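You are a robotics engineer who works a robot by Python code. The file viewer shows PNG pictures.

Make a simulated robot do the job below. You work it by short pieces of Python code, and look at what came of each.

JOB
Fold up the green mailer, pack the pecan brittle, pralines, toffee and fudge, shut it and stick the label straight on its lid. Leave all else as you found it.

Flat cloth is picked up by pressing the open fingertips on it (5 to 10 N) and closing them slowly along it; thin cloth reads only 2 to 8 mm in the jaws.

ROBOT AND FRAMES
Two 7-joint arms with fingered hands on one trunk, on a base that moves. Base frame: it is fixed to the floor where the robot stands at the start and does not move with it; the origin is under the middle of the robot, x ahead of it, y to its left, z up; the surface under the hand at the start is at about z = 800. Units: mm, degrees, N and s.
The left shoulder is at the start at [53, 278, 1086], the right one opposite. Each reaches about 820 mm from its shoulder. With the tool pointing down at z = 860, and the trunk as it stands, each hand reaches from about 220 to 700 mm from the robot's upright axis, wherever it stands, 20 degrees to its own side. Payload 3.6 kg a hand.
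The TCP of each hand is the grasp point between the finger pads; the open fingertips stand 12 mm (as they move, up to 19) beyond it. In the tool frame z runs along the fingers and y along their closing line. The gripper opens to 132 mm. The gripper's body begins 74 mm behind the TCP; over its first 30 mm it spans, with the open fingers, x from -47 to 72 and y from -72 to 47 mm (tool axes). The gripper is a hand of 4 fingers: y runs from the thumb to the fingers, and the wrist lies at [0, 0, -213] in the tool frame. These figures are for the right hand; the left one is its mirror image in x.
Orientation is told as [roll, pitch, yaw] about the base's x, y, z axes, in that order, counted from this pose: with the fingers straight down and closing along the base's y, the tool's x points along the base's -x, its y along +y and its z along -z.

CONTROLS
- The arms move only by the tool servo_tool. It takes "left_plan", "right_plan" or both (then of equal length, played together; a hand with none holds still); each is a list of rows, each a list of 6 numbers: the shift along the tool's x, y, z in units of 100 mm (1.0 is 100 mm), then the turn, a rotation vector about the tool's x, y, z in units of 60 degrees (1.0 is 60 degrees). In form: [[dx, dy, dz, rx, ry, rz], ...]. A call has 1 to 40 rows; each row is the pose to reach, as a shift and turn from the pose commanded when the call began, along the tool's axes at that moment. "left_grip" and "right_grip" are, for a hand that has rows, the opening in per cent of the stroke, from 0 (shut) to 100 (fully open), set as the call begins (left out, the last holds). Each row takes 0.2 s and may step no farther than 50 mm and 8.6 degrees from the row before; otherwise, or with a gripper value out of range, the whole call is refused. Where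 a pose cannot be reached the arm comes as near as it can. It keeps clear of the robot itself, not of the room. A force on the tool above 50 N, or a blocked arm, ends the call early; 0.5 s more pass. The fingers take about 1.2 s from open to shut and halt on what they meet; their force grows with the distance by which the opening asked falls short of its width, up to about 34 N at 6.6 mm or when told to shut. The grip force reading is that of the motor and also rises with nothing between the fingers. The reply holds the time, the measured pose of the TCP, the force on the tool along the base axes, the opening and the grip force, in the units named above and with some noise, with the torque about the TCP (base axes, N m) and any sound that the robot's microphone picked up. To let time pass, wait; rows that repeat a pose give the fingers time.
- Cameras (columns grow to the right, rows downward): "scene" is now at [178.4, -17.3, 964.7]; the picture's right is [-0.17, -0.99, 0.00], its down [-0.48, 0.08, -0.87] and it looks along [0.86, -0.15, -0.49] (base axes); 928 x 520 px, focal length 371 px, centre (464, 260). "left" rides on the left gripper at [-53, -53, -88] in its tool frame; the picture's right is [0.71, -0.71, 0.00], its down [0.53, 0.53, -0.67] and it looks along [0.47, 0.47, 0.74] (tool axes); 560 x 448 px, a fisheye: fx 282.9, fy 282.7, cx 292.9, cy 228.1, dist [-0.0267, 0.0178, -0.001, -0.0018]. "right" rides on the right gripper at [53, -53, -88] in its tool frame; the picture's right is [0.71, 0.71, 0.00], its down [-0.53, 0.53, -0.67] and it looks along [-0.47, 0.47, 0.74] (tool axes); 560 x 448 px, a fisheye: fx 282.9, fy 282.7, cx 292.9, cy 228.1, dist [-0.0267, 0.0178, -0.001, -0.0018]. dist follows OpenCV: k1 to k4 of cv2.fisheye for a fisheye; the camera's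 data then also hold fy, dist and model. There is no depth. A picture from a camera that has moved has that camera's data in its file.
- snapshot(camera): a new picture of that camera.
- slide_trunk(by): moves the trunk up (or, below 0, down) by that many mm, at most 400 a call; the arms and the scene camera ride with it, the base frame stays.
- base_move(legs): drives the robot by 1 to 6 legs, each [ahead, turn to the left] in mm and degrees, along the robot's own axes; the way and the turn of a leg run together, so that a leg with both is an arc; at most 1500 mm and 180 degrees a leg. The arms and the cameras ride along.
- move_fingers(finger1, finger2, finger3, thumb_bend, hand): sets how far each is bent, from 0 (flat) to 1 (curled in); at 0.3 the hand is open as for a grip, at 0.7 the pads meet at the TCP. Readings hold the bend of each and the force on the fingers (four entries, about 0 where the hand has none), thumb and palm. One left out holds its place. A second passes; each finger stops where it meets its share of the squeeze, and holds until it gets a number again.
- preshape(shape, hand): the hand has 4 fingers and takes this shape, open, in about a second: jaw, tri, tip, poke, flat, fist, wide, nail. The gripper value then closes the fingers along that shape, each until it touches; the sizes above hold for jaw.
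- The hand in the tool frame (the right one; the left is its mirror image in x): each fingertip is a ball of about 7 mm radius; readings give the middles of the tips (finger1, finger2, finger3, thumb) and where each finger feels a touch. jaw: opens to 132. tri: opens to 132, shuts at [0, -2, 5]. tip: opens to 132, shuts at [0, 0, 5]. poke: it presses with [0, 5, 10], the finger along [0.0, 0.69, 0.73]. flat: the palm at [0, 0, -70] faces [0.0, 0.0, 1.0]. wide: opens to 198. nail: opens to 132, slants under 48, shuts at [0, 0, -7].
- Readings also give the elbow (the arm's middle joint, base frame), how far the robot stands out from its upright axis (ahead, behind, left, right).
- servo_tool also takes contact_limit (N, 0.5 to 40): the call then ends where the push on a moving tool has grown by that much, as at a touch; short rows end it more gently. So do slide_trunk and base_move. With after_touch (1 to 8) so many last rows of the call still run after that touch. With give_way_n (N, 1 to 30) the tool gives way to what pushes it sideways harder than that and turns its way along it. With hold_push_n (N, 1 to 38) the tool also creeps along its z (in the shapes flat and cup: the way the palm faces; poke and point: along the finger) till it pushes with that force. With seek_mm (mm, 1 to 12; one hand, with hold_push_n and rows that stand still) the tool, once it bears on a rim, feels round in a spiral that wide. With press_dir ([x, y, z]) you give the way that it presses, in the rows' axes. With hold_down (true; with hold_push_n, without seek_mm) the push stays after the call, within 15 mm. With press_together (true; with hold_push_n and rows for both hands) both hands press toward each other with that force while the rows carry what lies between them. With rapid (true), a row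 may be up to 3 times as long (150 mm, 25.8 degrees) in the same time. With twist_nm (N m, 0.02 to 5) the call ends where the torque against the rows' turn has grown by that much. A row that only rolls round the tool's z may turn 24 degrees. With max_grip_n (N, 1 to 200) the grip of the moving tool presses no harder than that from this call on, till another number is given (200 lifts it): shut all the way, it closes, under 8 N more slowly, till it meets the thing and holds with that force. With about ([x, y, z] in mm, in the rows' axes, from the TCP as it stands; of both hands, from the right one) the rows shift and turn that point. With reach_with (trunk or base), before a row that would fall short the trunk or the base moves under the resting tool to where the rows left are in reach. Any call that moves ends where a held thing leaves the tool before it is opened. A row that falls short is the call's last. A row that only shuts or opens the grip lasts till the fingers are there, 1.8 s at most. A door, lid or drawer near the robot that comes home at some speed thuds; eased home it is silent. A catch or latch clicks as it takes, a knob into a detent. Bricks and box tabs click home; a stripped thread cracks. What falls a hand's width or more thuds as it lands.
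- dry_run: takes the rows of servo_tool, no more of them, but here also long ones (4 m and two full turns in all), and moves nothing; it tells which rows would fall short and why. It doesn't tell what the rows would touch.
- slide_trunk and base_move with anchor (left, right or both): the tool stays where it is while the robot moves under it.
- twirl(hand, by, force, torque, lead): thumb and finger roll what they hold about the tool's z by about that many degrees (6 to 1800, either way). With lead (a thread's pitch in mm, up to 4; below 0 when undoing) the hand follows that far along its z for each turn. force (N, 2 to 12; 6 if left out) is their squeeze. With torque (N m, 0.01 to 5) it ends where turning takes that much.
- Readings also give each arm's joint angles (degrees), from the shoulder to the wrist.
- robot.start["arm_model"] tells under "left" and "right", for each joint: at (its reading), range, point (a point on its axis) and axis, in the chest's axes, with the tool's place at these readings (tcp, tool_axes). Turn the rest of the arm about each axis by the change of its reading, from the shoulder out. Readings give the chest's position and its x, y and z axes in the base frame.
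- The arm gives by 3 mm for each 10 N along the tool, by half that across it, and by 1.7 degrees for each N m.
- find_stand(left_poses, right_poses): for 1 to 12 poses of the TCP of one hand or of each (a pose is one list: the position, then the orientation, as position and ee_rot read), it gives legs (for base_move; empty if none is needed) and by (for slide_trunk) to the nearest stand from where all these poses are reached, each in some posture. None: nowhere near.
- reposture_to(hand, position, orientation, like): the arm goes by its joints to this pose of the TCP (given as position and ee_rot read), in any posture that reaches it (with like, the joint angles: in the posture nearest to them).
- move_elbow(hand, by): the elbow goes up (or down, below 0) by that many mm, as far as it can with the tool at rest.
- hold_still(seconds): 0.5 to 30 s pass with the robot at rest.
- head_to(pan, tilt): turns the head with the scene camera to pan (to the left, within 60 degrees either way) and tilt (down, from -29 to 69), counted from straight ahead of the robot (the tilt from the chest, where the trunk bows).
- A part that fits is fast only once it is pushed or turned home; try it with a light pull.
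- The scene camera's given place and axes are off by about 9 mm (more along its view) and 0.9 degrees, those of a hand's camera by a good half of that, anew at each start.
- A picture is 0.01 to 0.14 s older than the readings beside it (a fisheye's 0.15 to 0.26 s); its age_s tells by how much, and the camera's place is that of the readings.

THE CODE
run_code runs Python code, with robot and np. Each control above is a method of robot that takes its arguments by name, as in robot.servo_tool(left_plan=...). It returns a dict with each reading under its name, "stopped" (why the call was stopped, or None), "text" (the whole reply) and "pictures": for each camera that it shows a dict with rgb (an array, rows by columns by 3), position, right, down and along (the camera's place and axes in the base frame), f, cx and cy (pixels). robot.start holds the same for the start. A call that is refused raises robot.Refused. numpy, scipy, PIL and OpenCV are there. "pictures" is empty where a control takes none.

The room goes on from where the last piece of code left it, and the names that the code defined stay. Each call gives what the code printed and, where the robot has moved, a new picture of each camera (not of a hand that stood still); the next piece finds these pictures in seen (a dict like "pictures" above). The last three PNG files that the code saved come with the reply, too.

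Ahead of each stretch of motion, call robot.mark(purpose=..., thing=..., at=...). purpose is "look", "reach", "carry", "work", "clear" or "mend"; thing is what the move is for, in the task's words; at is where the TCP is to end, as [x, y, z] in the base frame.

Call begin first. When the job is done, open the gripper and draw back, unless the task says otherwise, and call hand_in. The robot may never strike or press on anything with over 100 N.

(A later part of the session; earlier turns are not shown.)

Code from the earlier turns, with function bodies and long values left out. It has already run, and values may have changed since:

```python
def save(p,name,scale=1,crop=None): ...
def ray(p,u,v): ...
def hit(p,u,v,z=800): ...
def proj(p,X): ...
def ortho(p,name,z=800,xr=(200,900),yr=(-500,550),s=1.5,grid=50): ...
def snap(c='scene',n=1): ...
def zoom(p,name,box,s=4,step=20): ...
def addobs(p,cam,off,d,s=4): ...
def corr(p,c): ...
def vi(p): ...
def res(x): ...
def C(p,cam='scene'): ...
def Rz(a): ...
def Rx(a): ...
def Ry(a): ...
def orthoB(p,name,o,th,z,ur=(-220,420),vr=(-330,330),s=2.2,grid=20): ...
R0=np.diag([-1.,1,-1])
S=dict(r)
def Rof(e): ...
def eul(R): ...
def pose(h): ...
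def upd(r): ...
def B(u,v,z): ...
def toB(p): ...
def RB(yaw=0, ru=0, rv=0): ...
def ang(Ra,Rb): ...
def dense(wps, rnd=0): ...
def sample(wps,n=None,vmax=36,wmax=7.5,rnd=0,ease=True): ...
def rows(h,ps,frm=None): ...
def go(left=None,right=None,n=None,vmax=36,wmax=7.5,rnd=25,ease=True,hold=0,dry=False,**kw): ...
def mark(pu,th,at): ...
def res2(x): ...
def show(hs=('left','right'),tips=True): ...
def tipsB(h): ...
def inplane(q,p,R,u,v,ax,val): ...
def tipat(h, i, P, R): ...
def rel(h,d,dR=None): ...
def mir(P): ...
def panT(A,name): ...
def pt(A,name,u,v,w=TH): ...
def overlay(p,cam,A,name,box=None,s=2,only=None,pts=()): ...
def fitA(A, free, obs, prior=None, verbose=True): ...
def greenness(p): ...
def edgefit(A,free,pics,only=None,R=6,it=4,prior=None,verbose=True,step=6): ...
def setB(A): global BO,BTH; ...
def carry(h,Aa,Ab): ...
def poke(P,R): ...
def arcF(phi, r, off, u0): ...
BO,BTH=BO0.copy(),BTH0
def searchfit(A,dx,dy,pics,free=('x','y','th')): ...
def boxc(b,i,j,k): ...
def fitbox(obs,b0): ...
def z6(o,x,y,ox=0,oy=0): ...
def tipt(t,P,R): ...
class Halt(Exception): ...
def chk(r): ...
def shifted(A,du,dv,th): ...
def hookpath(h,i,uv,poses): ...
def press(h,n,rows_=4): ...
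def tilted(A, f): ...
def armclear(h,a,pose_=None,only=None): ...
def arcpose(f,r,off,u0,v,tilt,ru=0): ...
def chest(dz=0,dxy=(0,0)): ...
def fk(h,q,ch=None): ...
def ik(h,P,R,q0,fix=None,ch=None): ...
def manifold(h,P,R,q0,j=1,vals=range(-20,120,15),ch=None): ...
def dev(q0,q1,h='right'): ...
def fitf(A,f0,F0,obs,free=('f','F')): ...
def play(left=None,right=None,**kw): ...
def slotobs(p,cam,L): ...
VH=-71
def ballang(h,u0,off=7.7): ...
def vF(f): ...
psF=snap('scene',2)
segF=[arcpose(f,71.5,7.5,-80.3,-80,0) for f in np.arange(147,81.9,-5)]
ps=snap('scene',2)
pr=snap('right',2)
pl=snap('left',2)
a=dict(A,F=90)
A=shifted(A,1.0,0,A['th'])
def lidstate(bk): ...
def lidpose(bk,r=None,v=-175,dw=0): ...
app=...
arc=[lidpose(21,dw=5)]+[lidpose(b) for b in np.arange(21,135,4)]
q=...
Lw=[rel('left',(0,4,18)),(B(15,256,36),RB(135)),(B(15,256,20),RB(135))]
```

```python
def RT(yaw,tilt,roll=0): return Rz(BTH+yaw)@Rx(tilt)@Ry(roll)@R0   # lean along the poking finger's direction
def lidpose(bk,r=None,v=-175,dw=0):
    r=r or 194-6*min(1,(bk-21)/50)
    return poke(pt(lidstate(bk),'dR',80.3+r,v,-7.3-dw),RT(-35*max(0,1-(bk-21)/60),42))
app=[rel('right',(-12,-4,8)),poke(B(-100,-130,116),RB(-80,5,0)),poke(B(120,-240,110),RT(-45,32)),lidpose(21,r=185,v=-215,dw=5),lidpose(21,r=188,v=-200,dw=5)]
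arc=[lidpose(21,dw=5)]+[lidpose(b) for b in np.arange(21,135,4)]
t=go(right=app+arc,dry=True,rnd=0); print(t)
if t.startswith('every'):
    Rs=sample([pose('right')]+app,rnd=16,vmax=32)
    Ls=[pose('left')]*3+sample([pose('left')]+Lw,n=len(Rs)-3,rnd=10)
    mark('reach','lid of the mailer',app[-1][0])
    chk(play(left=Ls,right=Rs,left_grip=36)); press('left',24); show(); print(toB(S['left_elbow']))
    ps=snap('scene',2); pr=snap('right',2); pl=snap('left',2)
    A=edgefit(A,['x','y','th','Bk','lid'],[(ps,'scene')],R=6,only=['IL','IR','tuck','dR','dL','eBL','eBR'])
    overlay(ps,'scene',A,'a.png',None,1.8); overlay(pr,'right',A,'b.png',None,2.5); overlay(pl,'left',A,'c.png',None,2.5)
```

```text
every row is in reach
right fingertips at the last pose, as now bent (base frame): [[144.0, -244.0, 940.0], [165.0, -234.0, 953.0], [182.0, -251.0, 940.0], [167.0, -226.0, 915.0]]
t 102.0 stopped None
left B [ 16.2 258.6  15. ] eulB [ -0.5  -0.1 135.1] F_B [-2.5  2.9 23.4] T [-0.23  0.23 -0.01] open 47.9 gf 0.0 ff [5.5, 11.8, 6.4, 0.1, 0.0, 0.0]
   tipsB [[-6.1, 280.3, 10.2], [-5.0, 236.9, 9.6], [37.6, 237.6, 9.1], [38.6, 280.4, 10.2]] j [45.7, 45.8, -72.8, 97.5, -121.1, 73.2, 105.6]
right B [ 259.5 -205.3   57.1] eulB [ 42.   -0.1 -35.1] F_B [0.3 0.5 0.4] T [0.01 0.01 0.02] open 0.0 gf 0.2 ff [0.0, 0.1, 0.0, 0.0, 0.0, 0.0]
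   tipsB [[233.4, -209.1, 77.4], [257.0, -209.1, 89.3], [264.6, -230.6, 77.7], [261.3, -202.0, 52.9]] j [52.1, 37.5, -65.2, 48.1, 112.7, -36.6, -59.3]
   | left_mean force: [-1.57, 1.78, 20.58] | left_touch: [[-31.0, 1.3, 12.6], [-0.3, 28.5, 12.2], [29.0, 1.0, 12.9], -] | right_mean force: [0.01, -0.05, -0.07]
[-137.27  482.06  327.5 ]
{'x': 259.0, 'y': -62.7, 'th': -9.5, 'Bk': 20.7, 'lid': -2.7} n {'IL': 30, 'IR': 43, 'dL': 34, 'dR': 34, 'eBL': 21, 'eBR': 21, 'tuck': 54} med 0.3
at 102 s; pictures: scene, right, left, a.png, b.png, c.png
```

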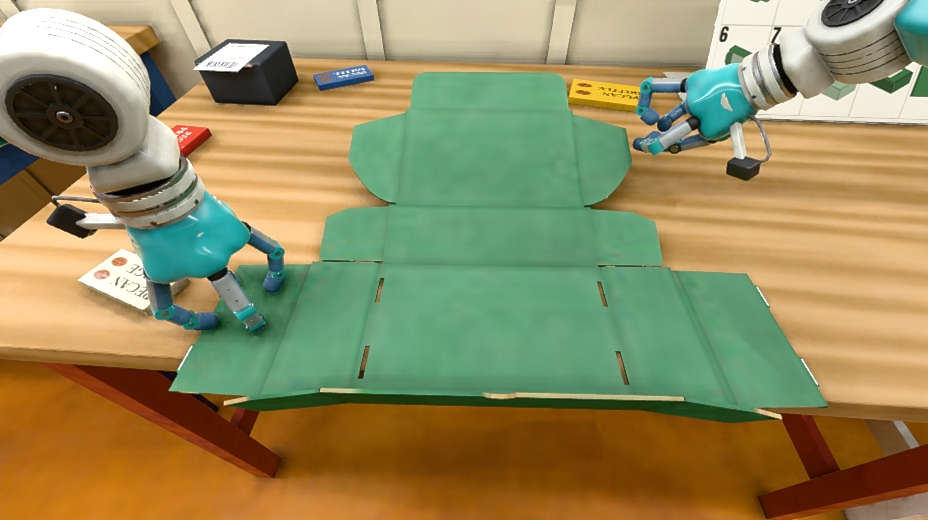

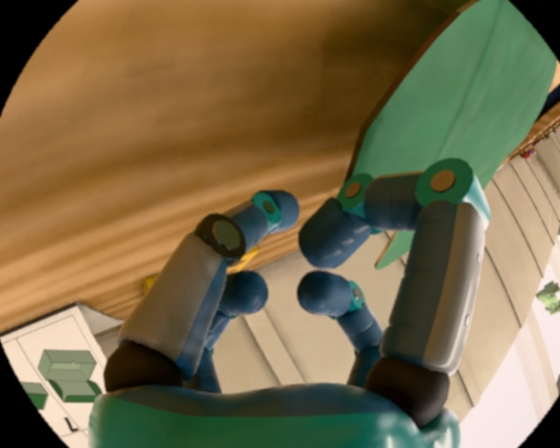

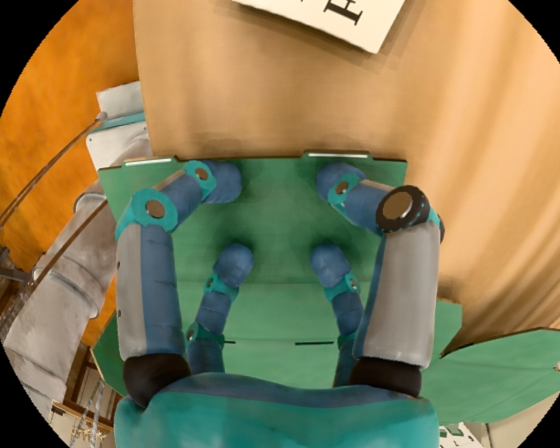

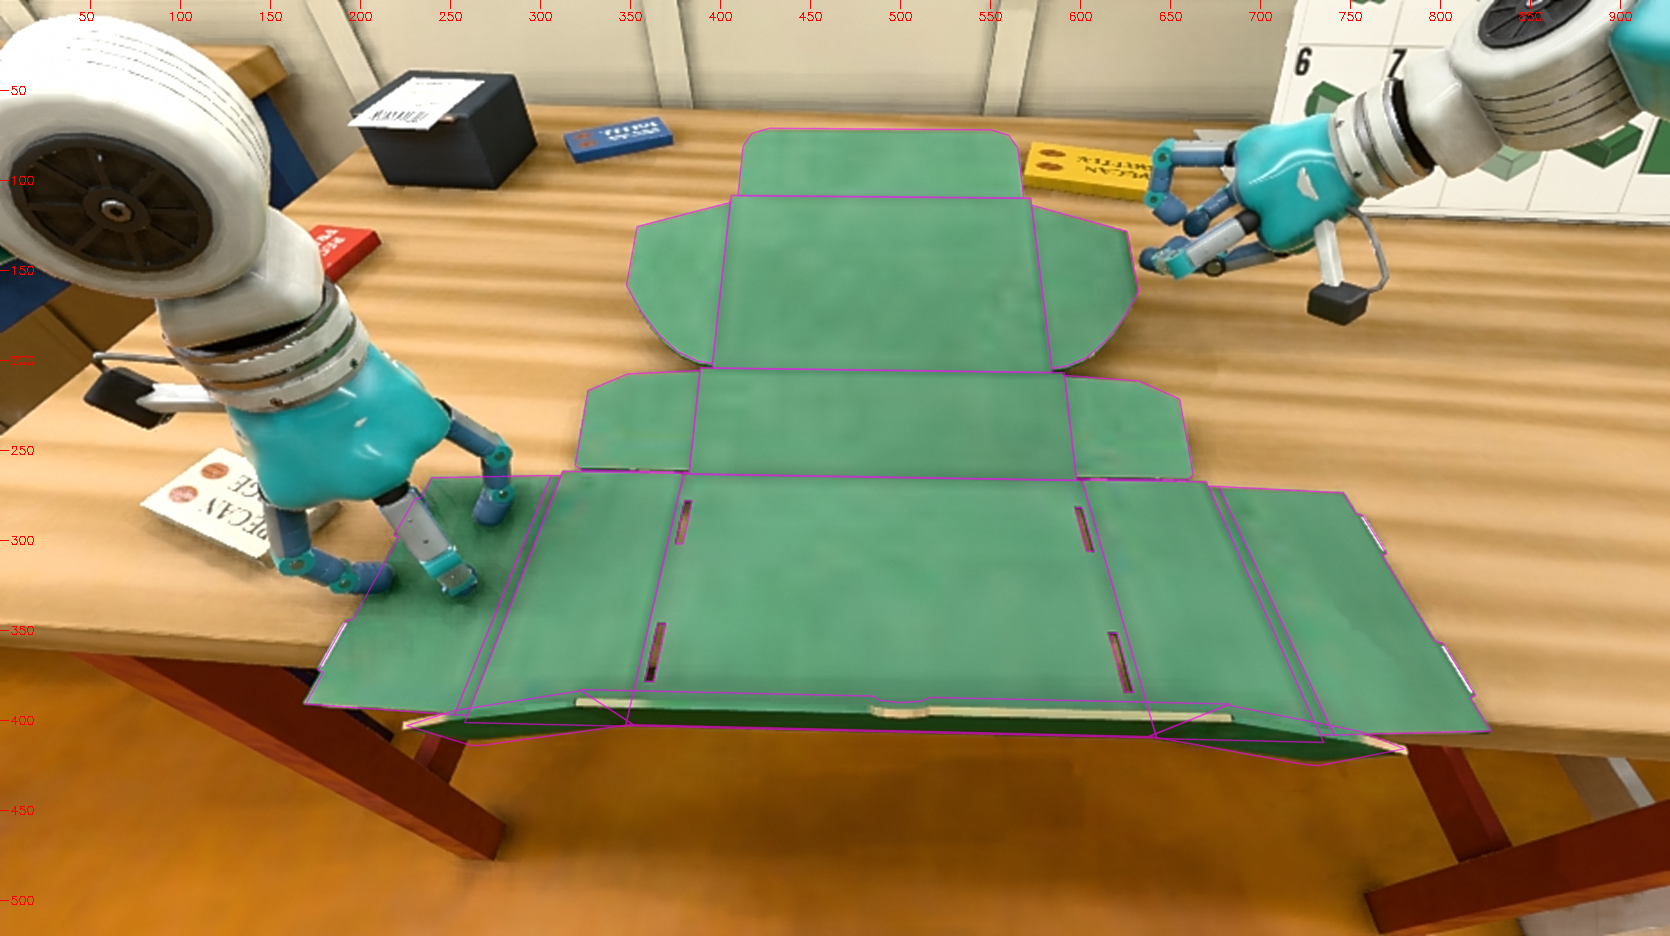

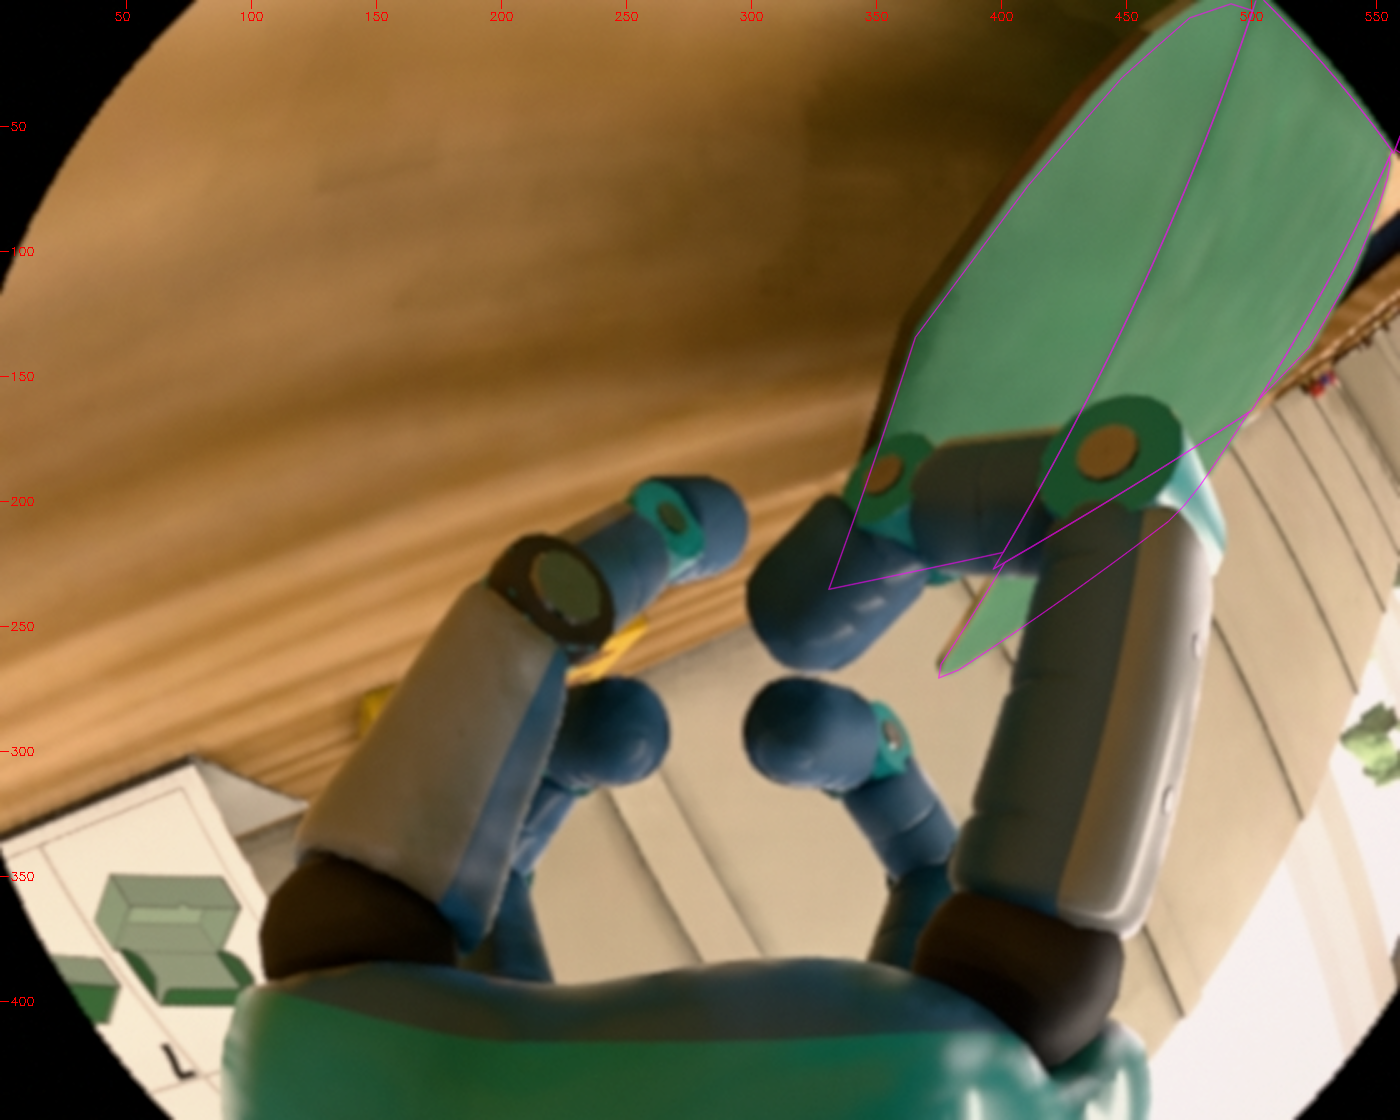

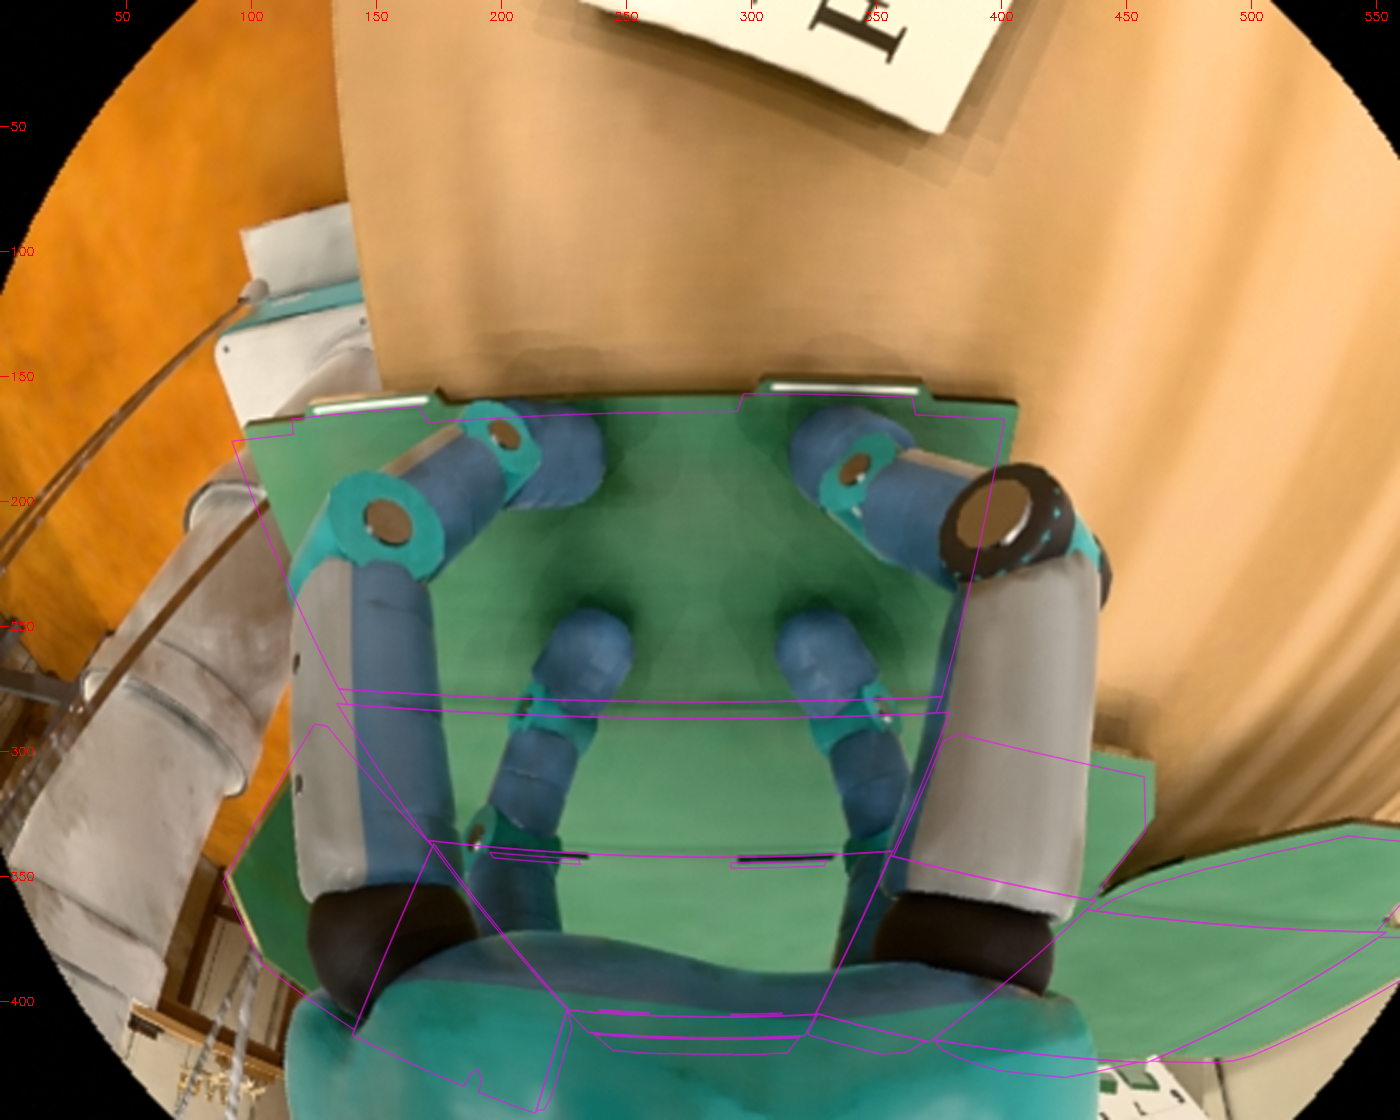

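```python
A=shifted(A,0.8,0,A['th']); A.update(F=77.5); setB(A)
arc=[lidpose(21,dw=4)]+[lidpose(b) for b in np.arange(21,70,4)]
mark('work','back wall of the mailer',lidpose(133)[0])
chk(go(right=arc,vmax=15,rnd=4,hold=2)); show()
ps=snap('scene',2); pr=snap('right',2); pl=snap('left',2)
a=lidstate(69)
overlay(ps,'scene',a,'a.png',None,1.8); overlay(pr,'right',a,'b.png',None,2.5)
```

```text
t 106.2 stopped None
left B [ 16.4 257.2  16.2] eulB [ -0.2   0.2 134.5] F_B [-1.9  1.2 24.4] T [-0.37  0.17 -0.16] open 47.3 gf 0.1 ff [2.8, 12.6, 8.4, 0.0, 0.1, 0.1]
   tipsB [[-3.9, 277.6, 11.2], [-5.0, 235.7, 11.0], [38.3, 235.6, 10.8], [39.1, 278.7, 11.2]] j [45.7, 46.0, -72.7, 97.7, -121.0, 72.9, 105.3]
right B [ 119.1 -178.2  185.7] eulB [42.2  0.  -7.1] F_B [ 2.7 -0.5  0.1] T [-0.02  0.01  0.01] open 0.0 gf 0.1 ff [0.0, 0.0, 0.0, 0.0, 1.6, 0.0]
   tipsB [[97.9, -193.8, 206.0], [118.7, -182.8, 217.9], [135.6, -198.2, 206.3], [119.4, -175.8, 181.3]] j [54.8, 63.3, -66.8, 94.1, 114.4, -47.4, -57.2]
   | left_mean force: [-2.32, 1.35, 24.09] | left_touch: [[-28.3, 1.8, 13.2], [-0.7, 29.4, 13.3], [30.0, 1.1, 12.8], -] | right_mean force: [1.31, -1.05, 0.01] | right_touch: [-, -, -, [4.6, 1.3, 5.0]]
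at 106 s; pictures: scene, right, a.png, b.png
```

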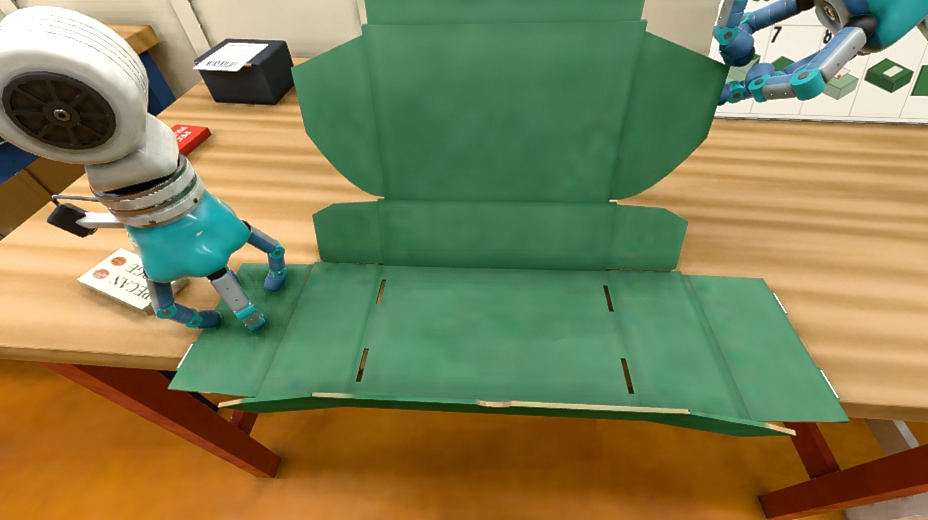

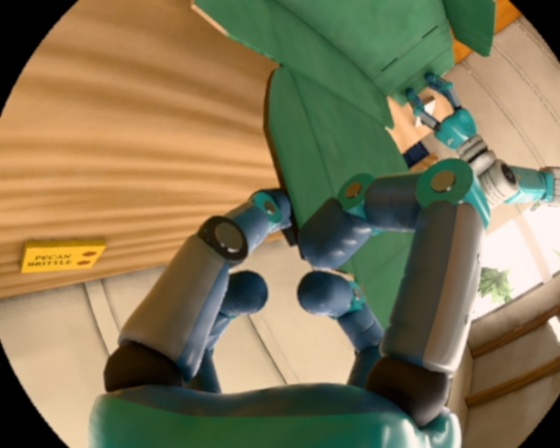

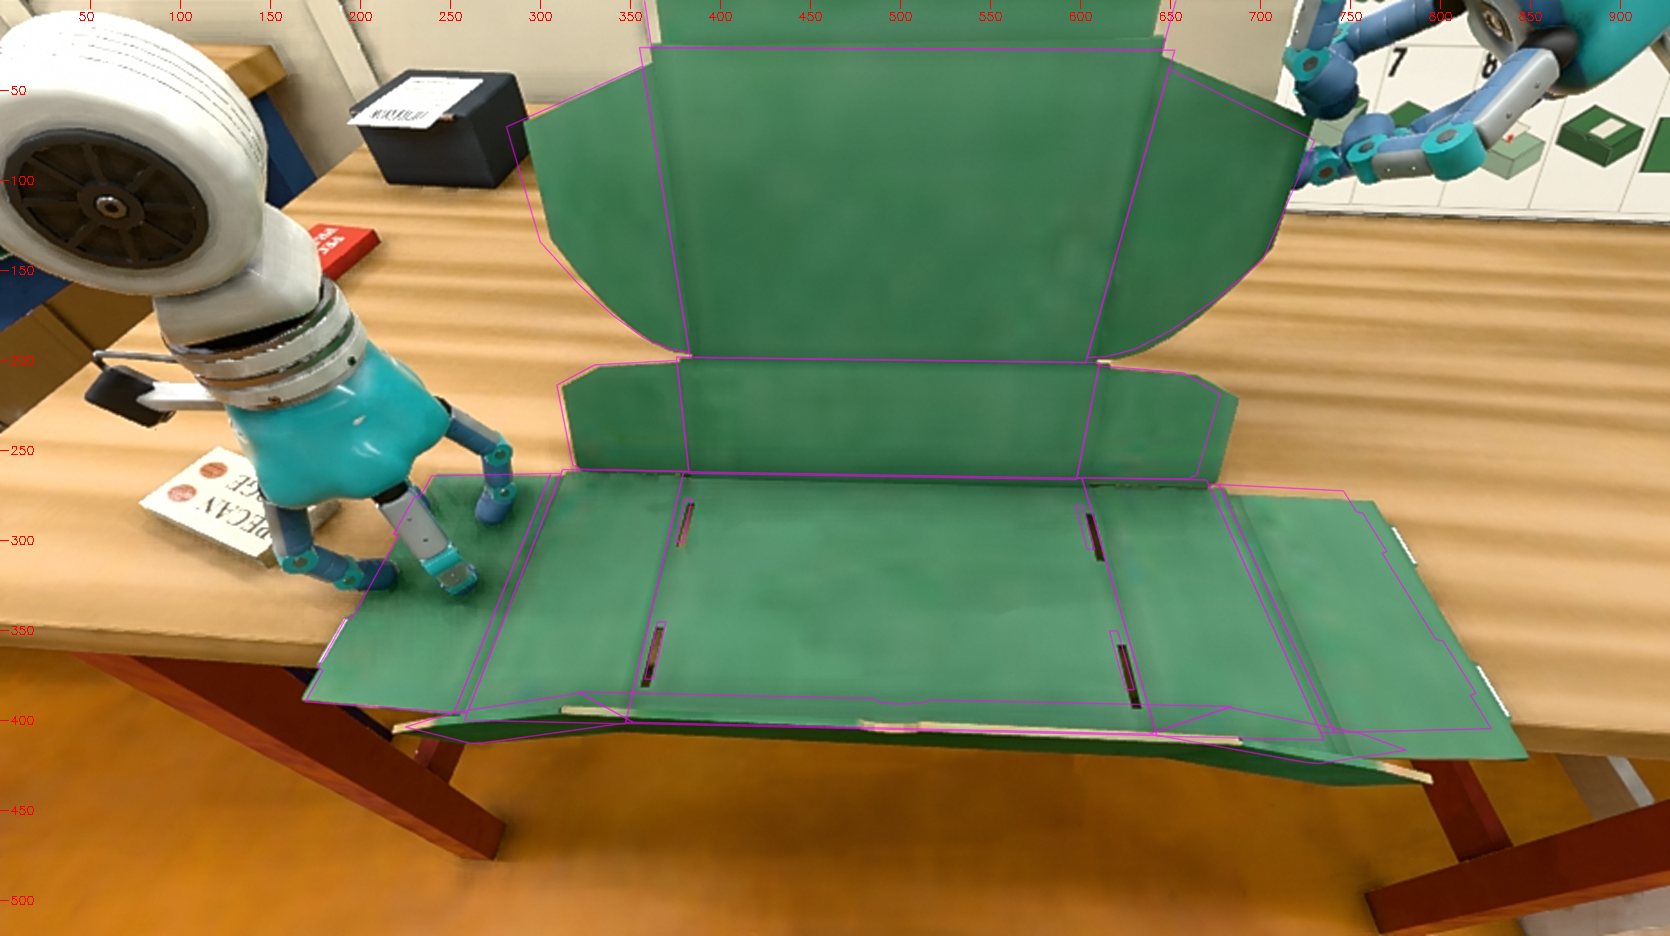

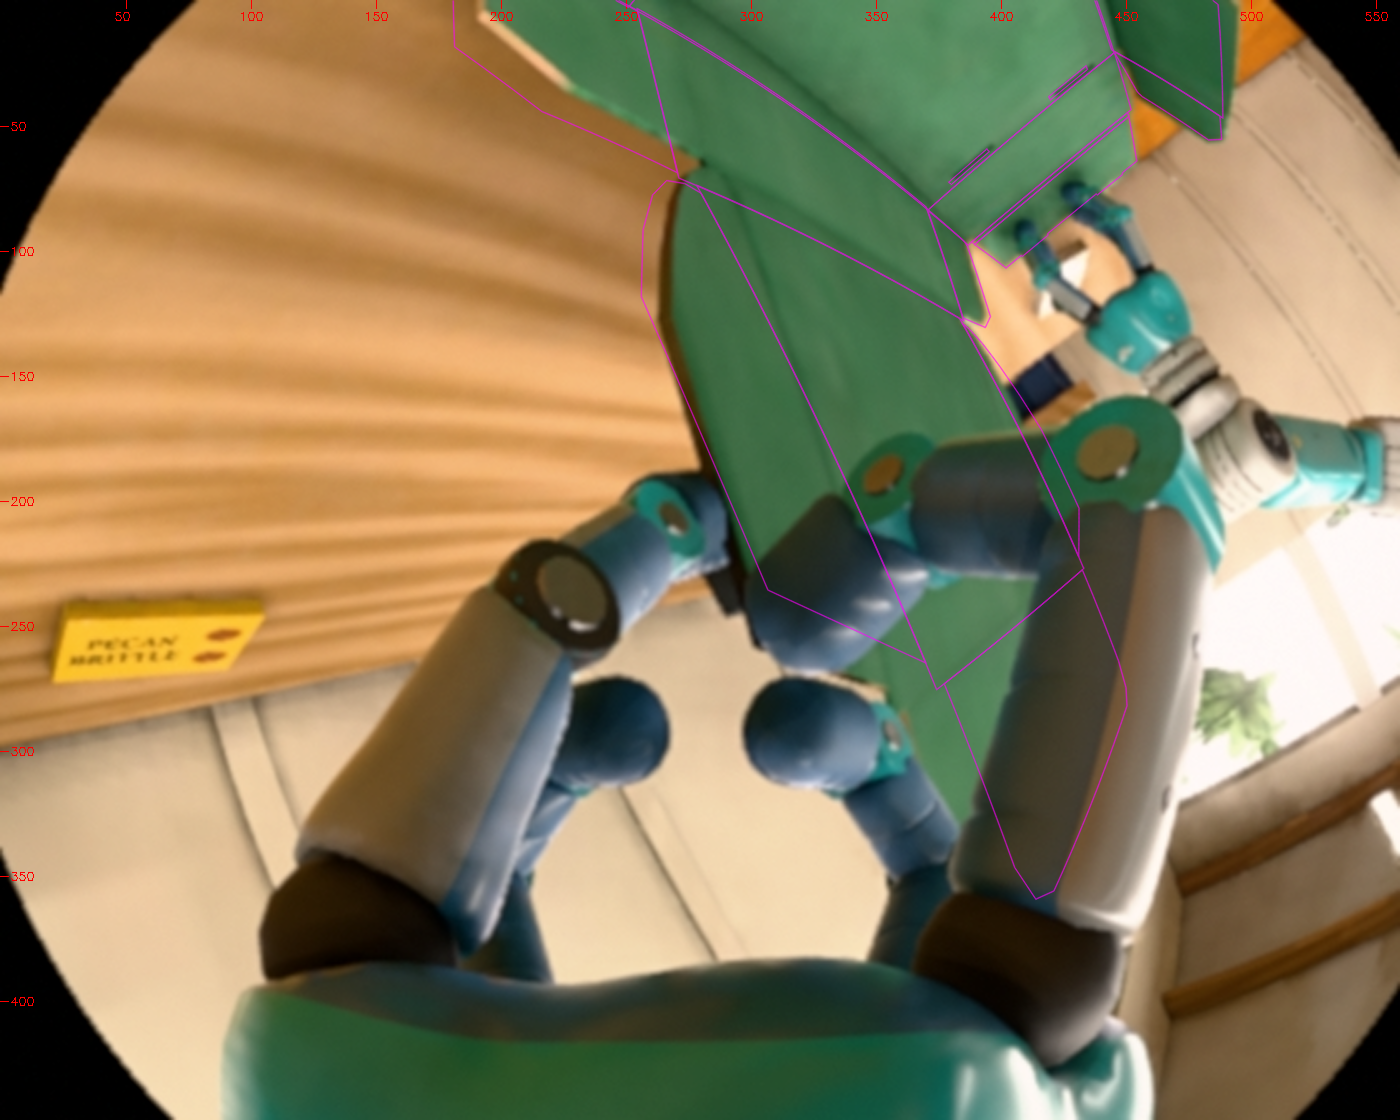

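```python
a=dict(A,Bk=69,lid=8,dR=12,th=-11.2,x=A['x']-7,y=A['y']+1)
obs=[(ps,'scene','IL',-73.4,287,169,389.5),(ps,'scene','IR',-73.4,-287,848,421),(ps,'scene','IR',73.4,-287,763,278.5),(ps,'scene','base',-42,120,361.5,365),(ps,'scene','base',42,120,381,292),(ps,'scene','base',-42,-120,627.5,376),(ps,'scene','base',42,-120,608,298.5),
(ps,'scene','eBL',139,197.5,312.5,215),(ps,'scene','eBR',139,-197.5,687.5,221),(ps,'scene','lid',313,115.3,362,24.5),(ps,'scene','lid',313,-115.3,647,19.5),(ps,'scene','dL',281,184,291,68),(ps,'scene','dR',281,-184,729,67),(ps,'scene','dL',226,184,305,132),(ps,'scene','dR',226,-184,707,137),(ps,'scene','F',-157.5,123.3,312,393),(ps,'scene','F',-157.5,-123.3,690,409.5)]
a=fitA(a,['x','y','th','z','roll','Bk','lid','dR','F'],obs)
def topanel(a,k,X): return (np.linalg.inv(panT(a,k))@np.r_[X,1])[:3]
print(topanel(a,'dR',B(*tipsB('right')[3])))
overlay(ps,'scene',a,'a.png',None,1.8); overlay(pr,'right',a,'b.png',None,2.5)
```

```text
{'x': 251.5, 'y': -61.7, 'th': -11.3, 'z': 804.3, 'roll': -1.4, 'Bk': 67.0, 'lid': 6.3, 'dR': 11.2, 'F': 76.1} res [ 0.5  0.9  1.   0.  -0.9  0.1  0.3 -0.2 -0.7 -0.4  0.3 -0.6  0.5 -0.4 -0.9  0.   0.1  0.4 -0.2 -0.4  0.1  1.   0.1 -0.1  0.4 -0.2  0.7  0.  -0.7  0.2 -0.4
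 -0.2 -0.4  0.1]
[ 260.82 -175.98   -3.72]
at 106 s; pictures: a.png, b.png
```

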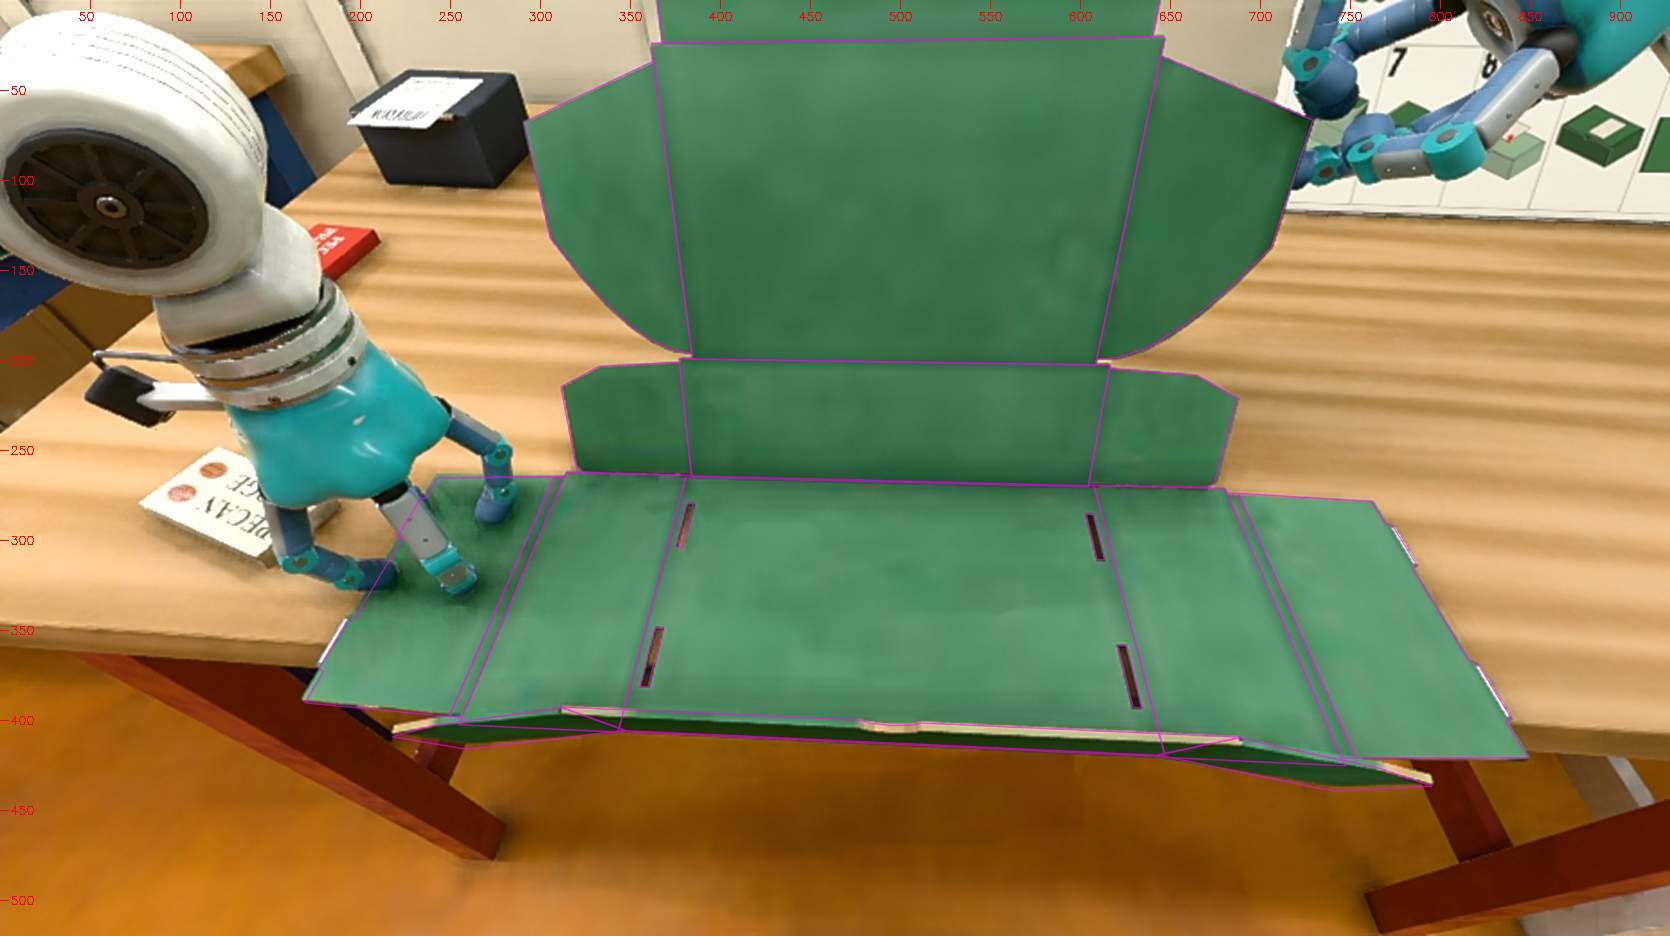

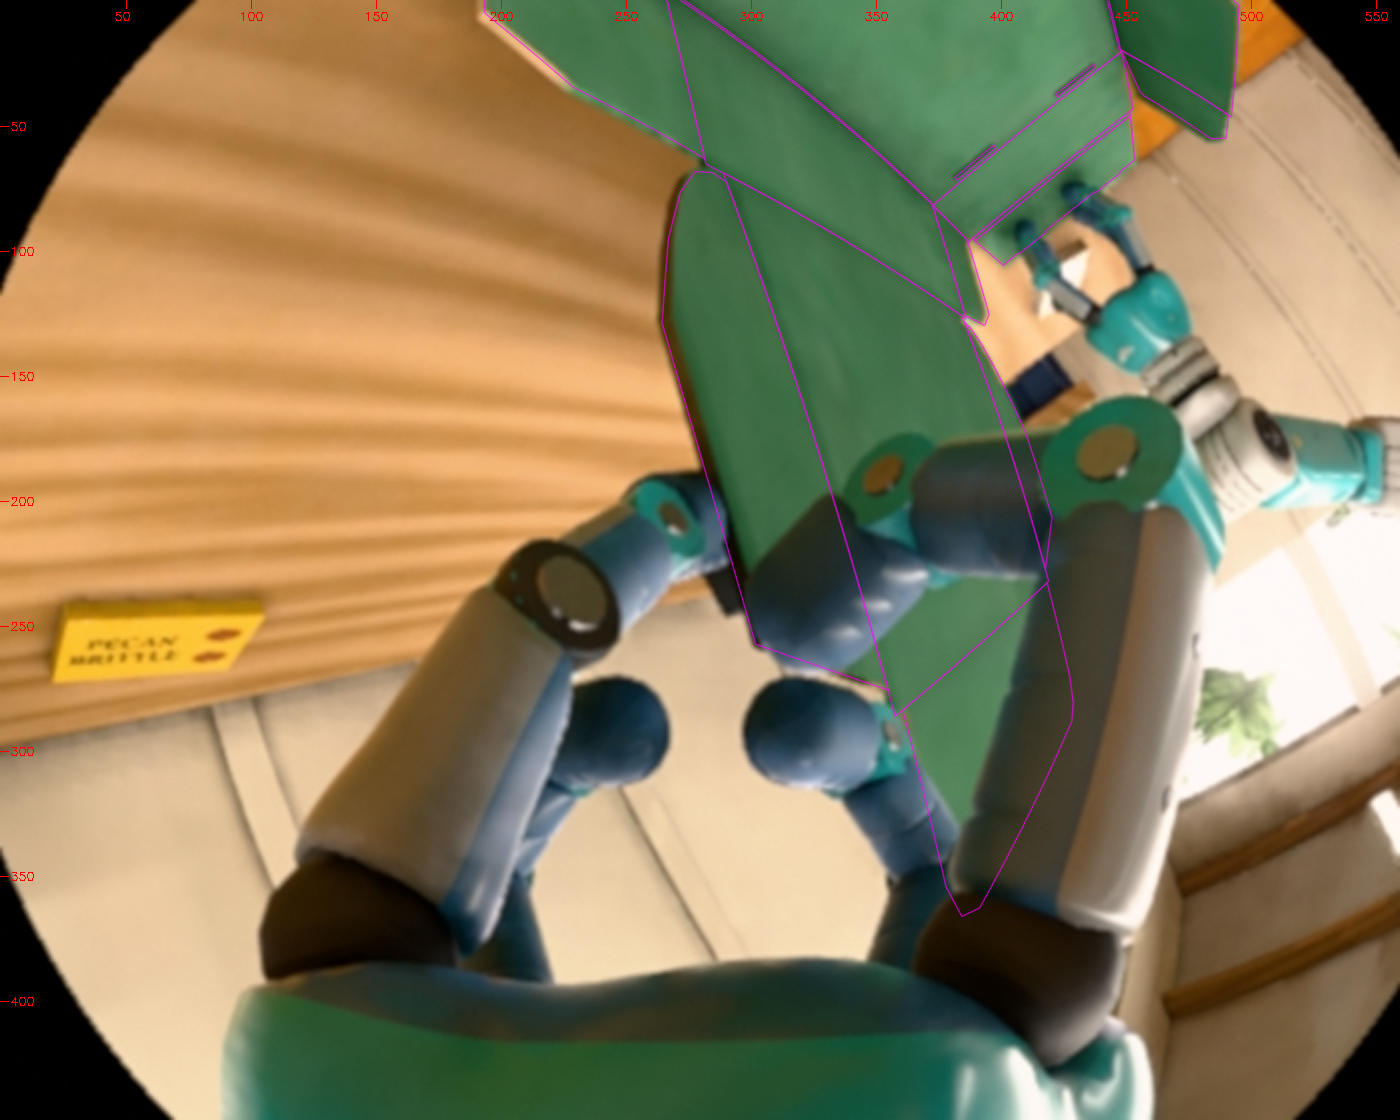

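```python
A.update(x=a['x']+0.5,y=a['y'],th=a['th'],F=76.5); setB(A)
def lidstate(bk): return dict(A,Bk=bk,lid=6.5+4*max(0,(bk-115)/25),dR=11.5+3*max(0,(bk-115)/25),roll=-1.4*max(0,1-(bk-67)/25),z=800+4*max(0,1-(bk-67)/25))
def lidpose(bk,r=183,v=-174.5,dw=0): return poke(pt(lidstate(bk),'dR',80.3+r,v,-5.0-dw),RT(-7*max(0,1-(bk-67)/15),42-12*max(0,(bk-105)/35)))
arc=[lidpose(b) for b in np.arange(72,140.1,4)]
t=go(right=arc,dry=True,rnd=0); print(t)
if t.startswith('every'):
    press('left',34,3)
    mark('work','back wall of the mailer',arc[-1][0])
    chk(go(right=arc,vmax=18,rnd=0,hold=3)); show()
    ps=snap('scene',2); pr=snap('right',2); pl=snap('left',2)
    a=lidstate(140)
    overlay(ps,'scene',a,'a.png',None,1.8); overlay(pr,'right',a,'b.png',None,2.5); overlay(pl,'left',a,'c.png',None,2.5)
```

```text
every row is in reach
right fingertips at the last pose, as now bent (base frame): [[122.0, -232.0, 923.0], [144.0, -219.0, 933.0], [159.0, -239.0, 923.0], [143.0, -221.0, 895.0]]
t 110.9 stopped None
left B [ 19.3 256.1  15.2] eulB [ -0.2   0.1 136.3] F_B [-3.8  2.1 34.7] T [-0.34  0.37 -0.28] open 47.5 gf 0.1 ff [8.2, 16.3, 9.4, 0.1, 0.1, 0.0]
   tipsB [[-3.3, 277.7, 10.6], [-1.5, 233.9, 10.0], [41.0, 235.6, 10.7], [41.3, 278.3, 10.2]] j [45.7, 45.5, -72.8, 96.8, -120.9, 72.8, 104.7]
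right B [ -77.5 -176.8   99.1] eulB [30.  -0.1  0.4] F_B [-0.2 -0.4  1.9] T [ 0.02 -0.03 -0.03] open 0.0 gf 0.1 ff [0.0, 0.0, 0.0, 0.0, 1.9, 0.0]
   tipsB [[-96.6, -190.4, 122.7], [-77.4, -174.5, 131.5], [-58.7, -189.8, 123.0], [-78.1, -174.9, 94.6]] j [42.7, 71.3, -80.3, 130.3, 64.5, -39.7, -18.3]
   | left_mean force: [-2.66, 1.91, 33.85] | left_touch: [[-30.7, 1.2, 13.0], [-0.2, 29.7, 13.2], [30.5, 1.8, 12.2], -] | right_mean force: [0.3, -0.35, 1.9] | right_touch: [-, -, -, [3.6, 1.0, 13.1]]
at 111 s; pictures: scene, right, a.png, b.png, c.png
```

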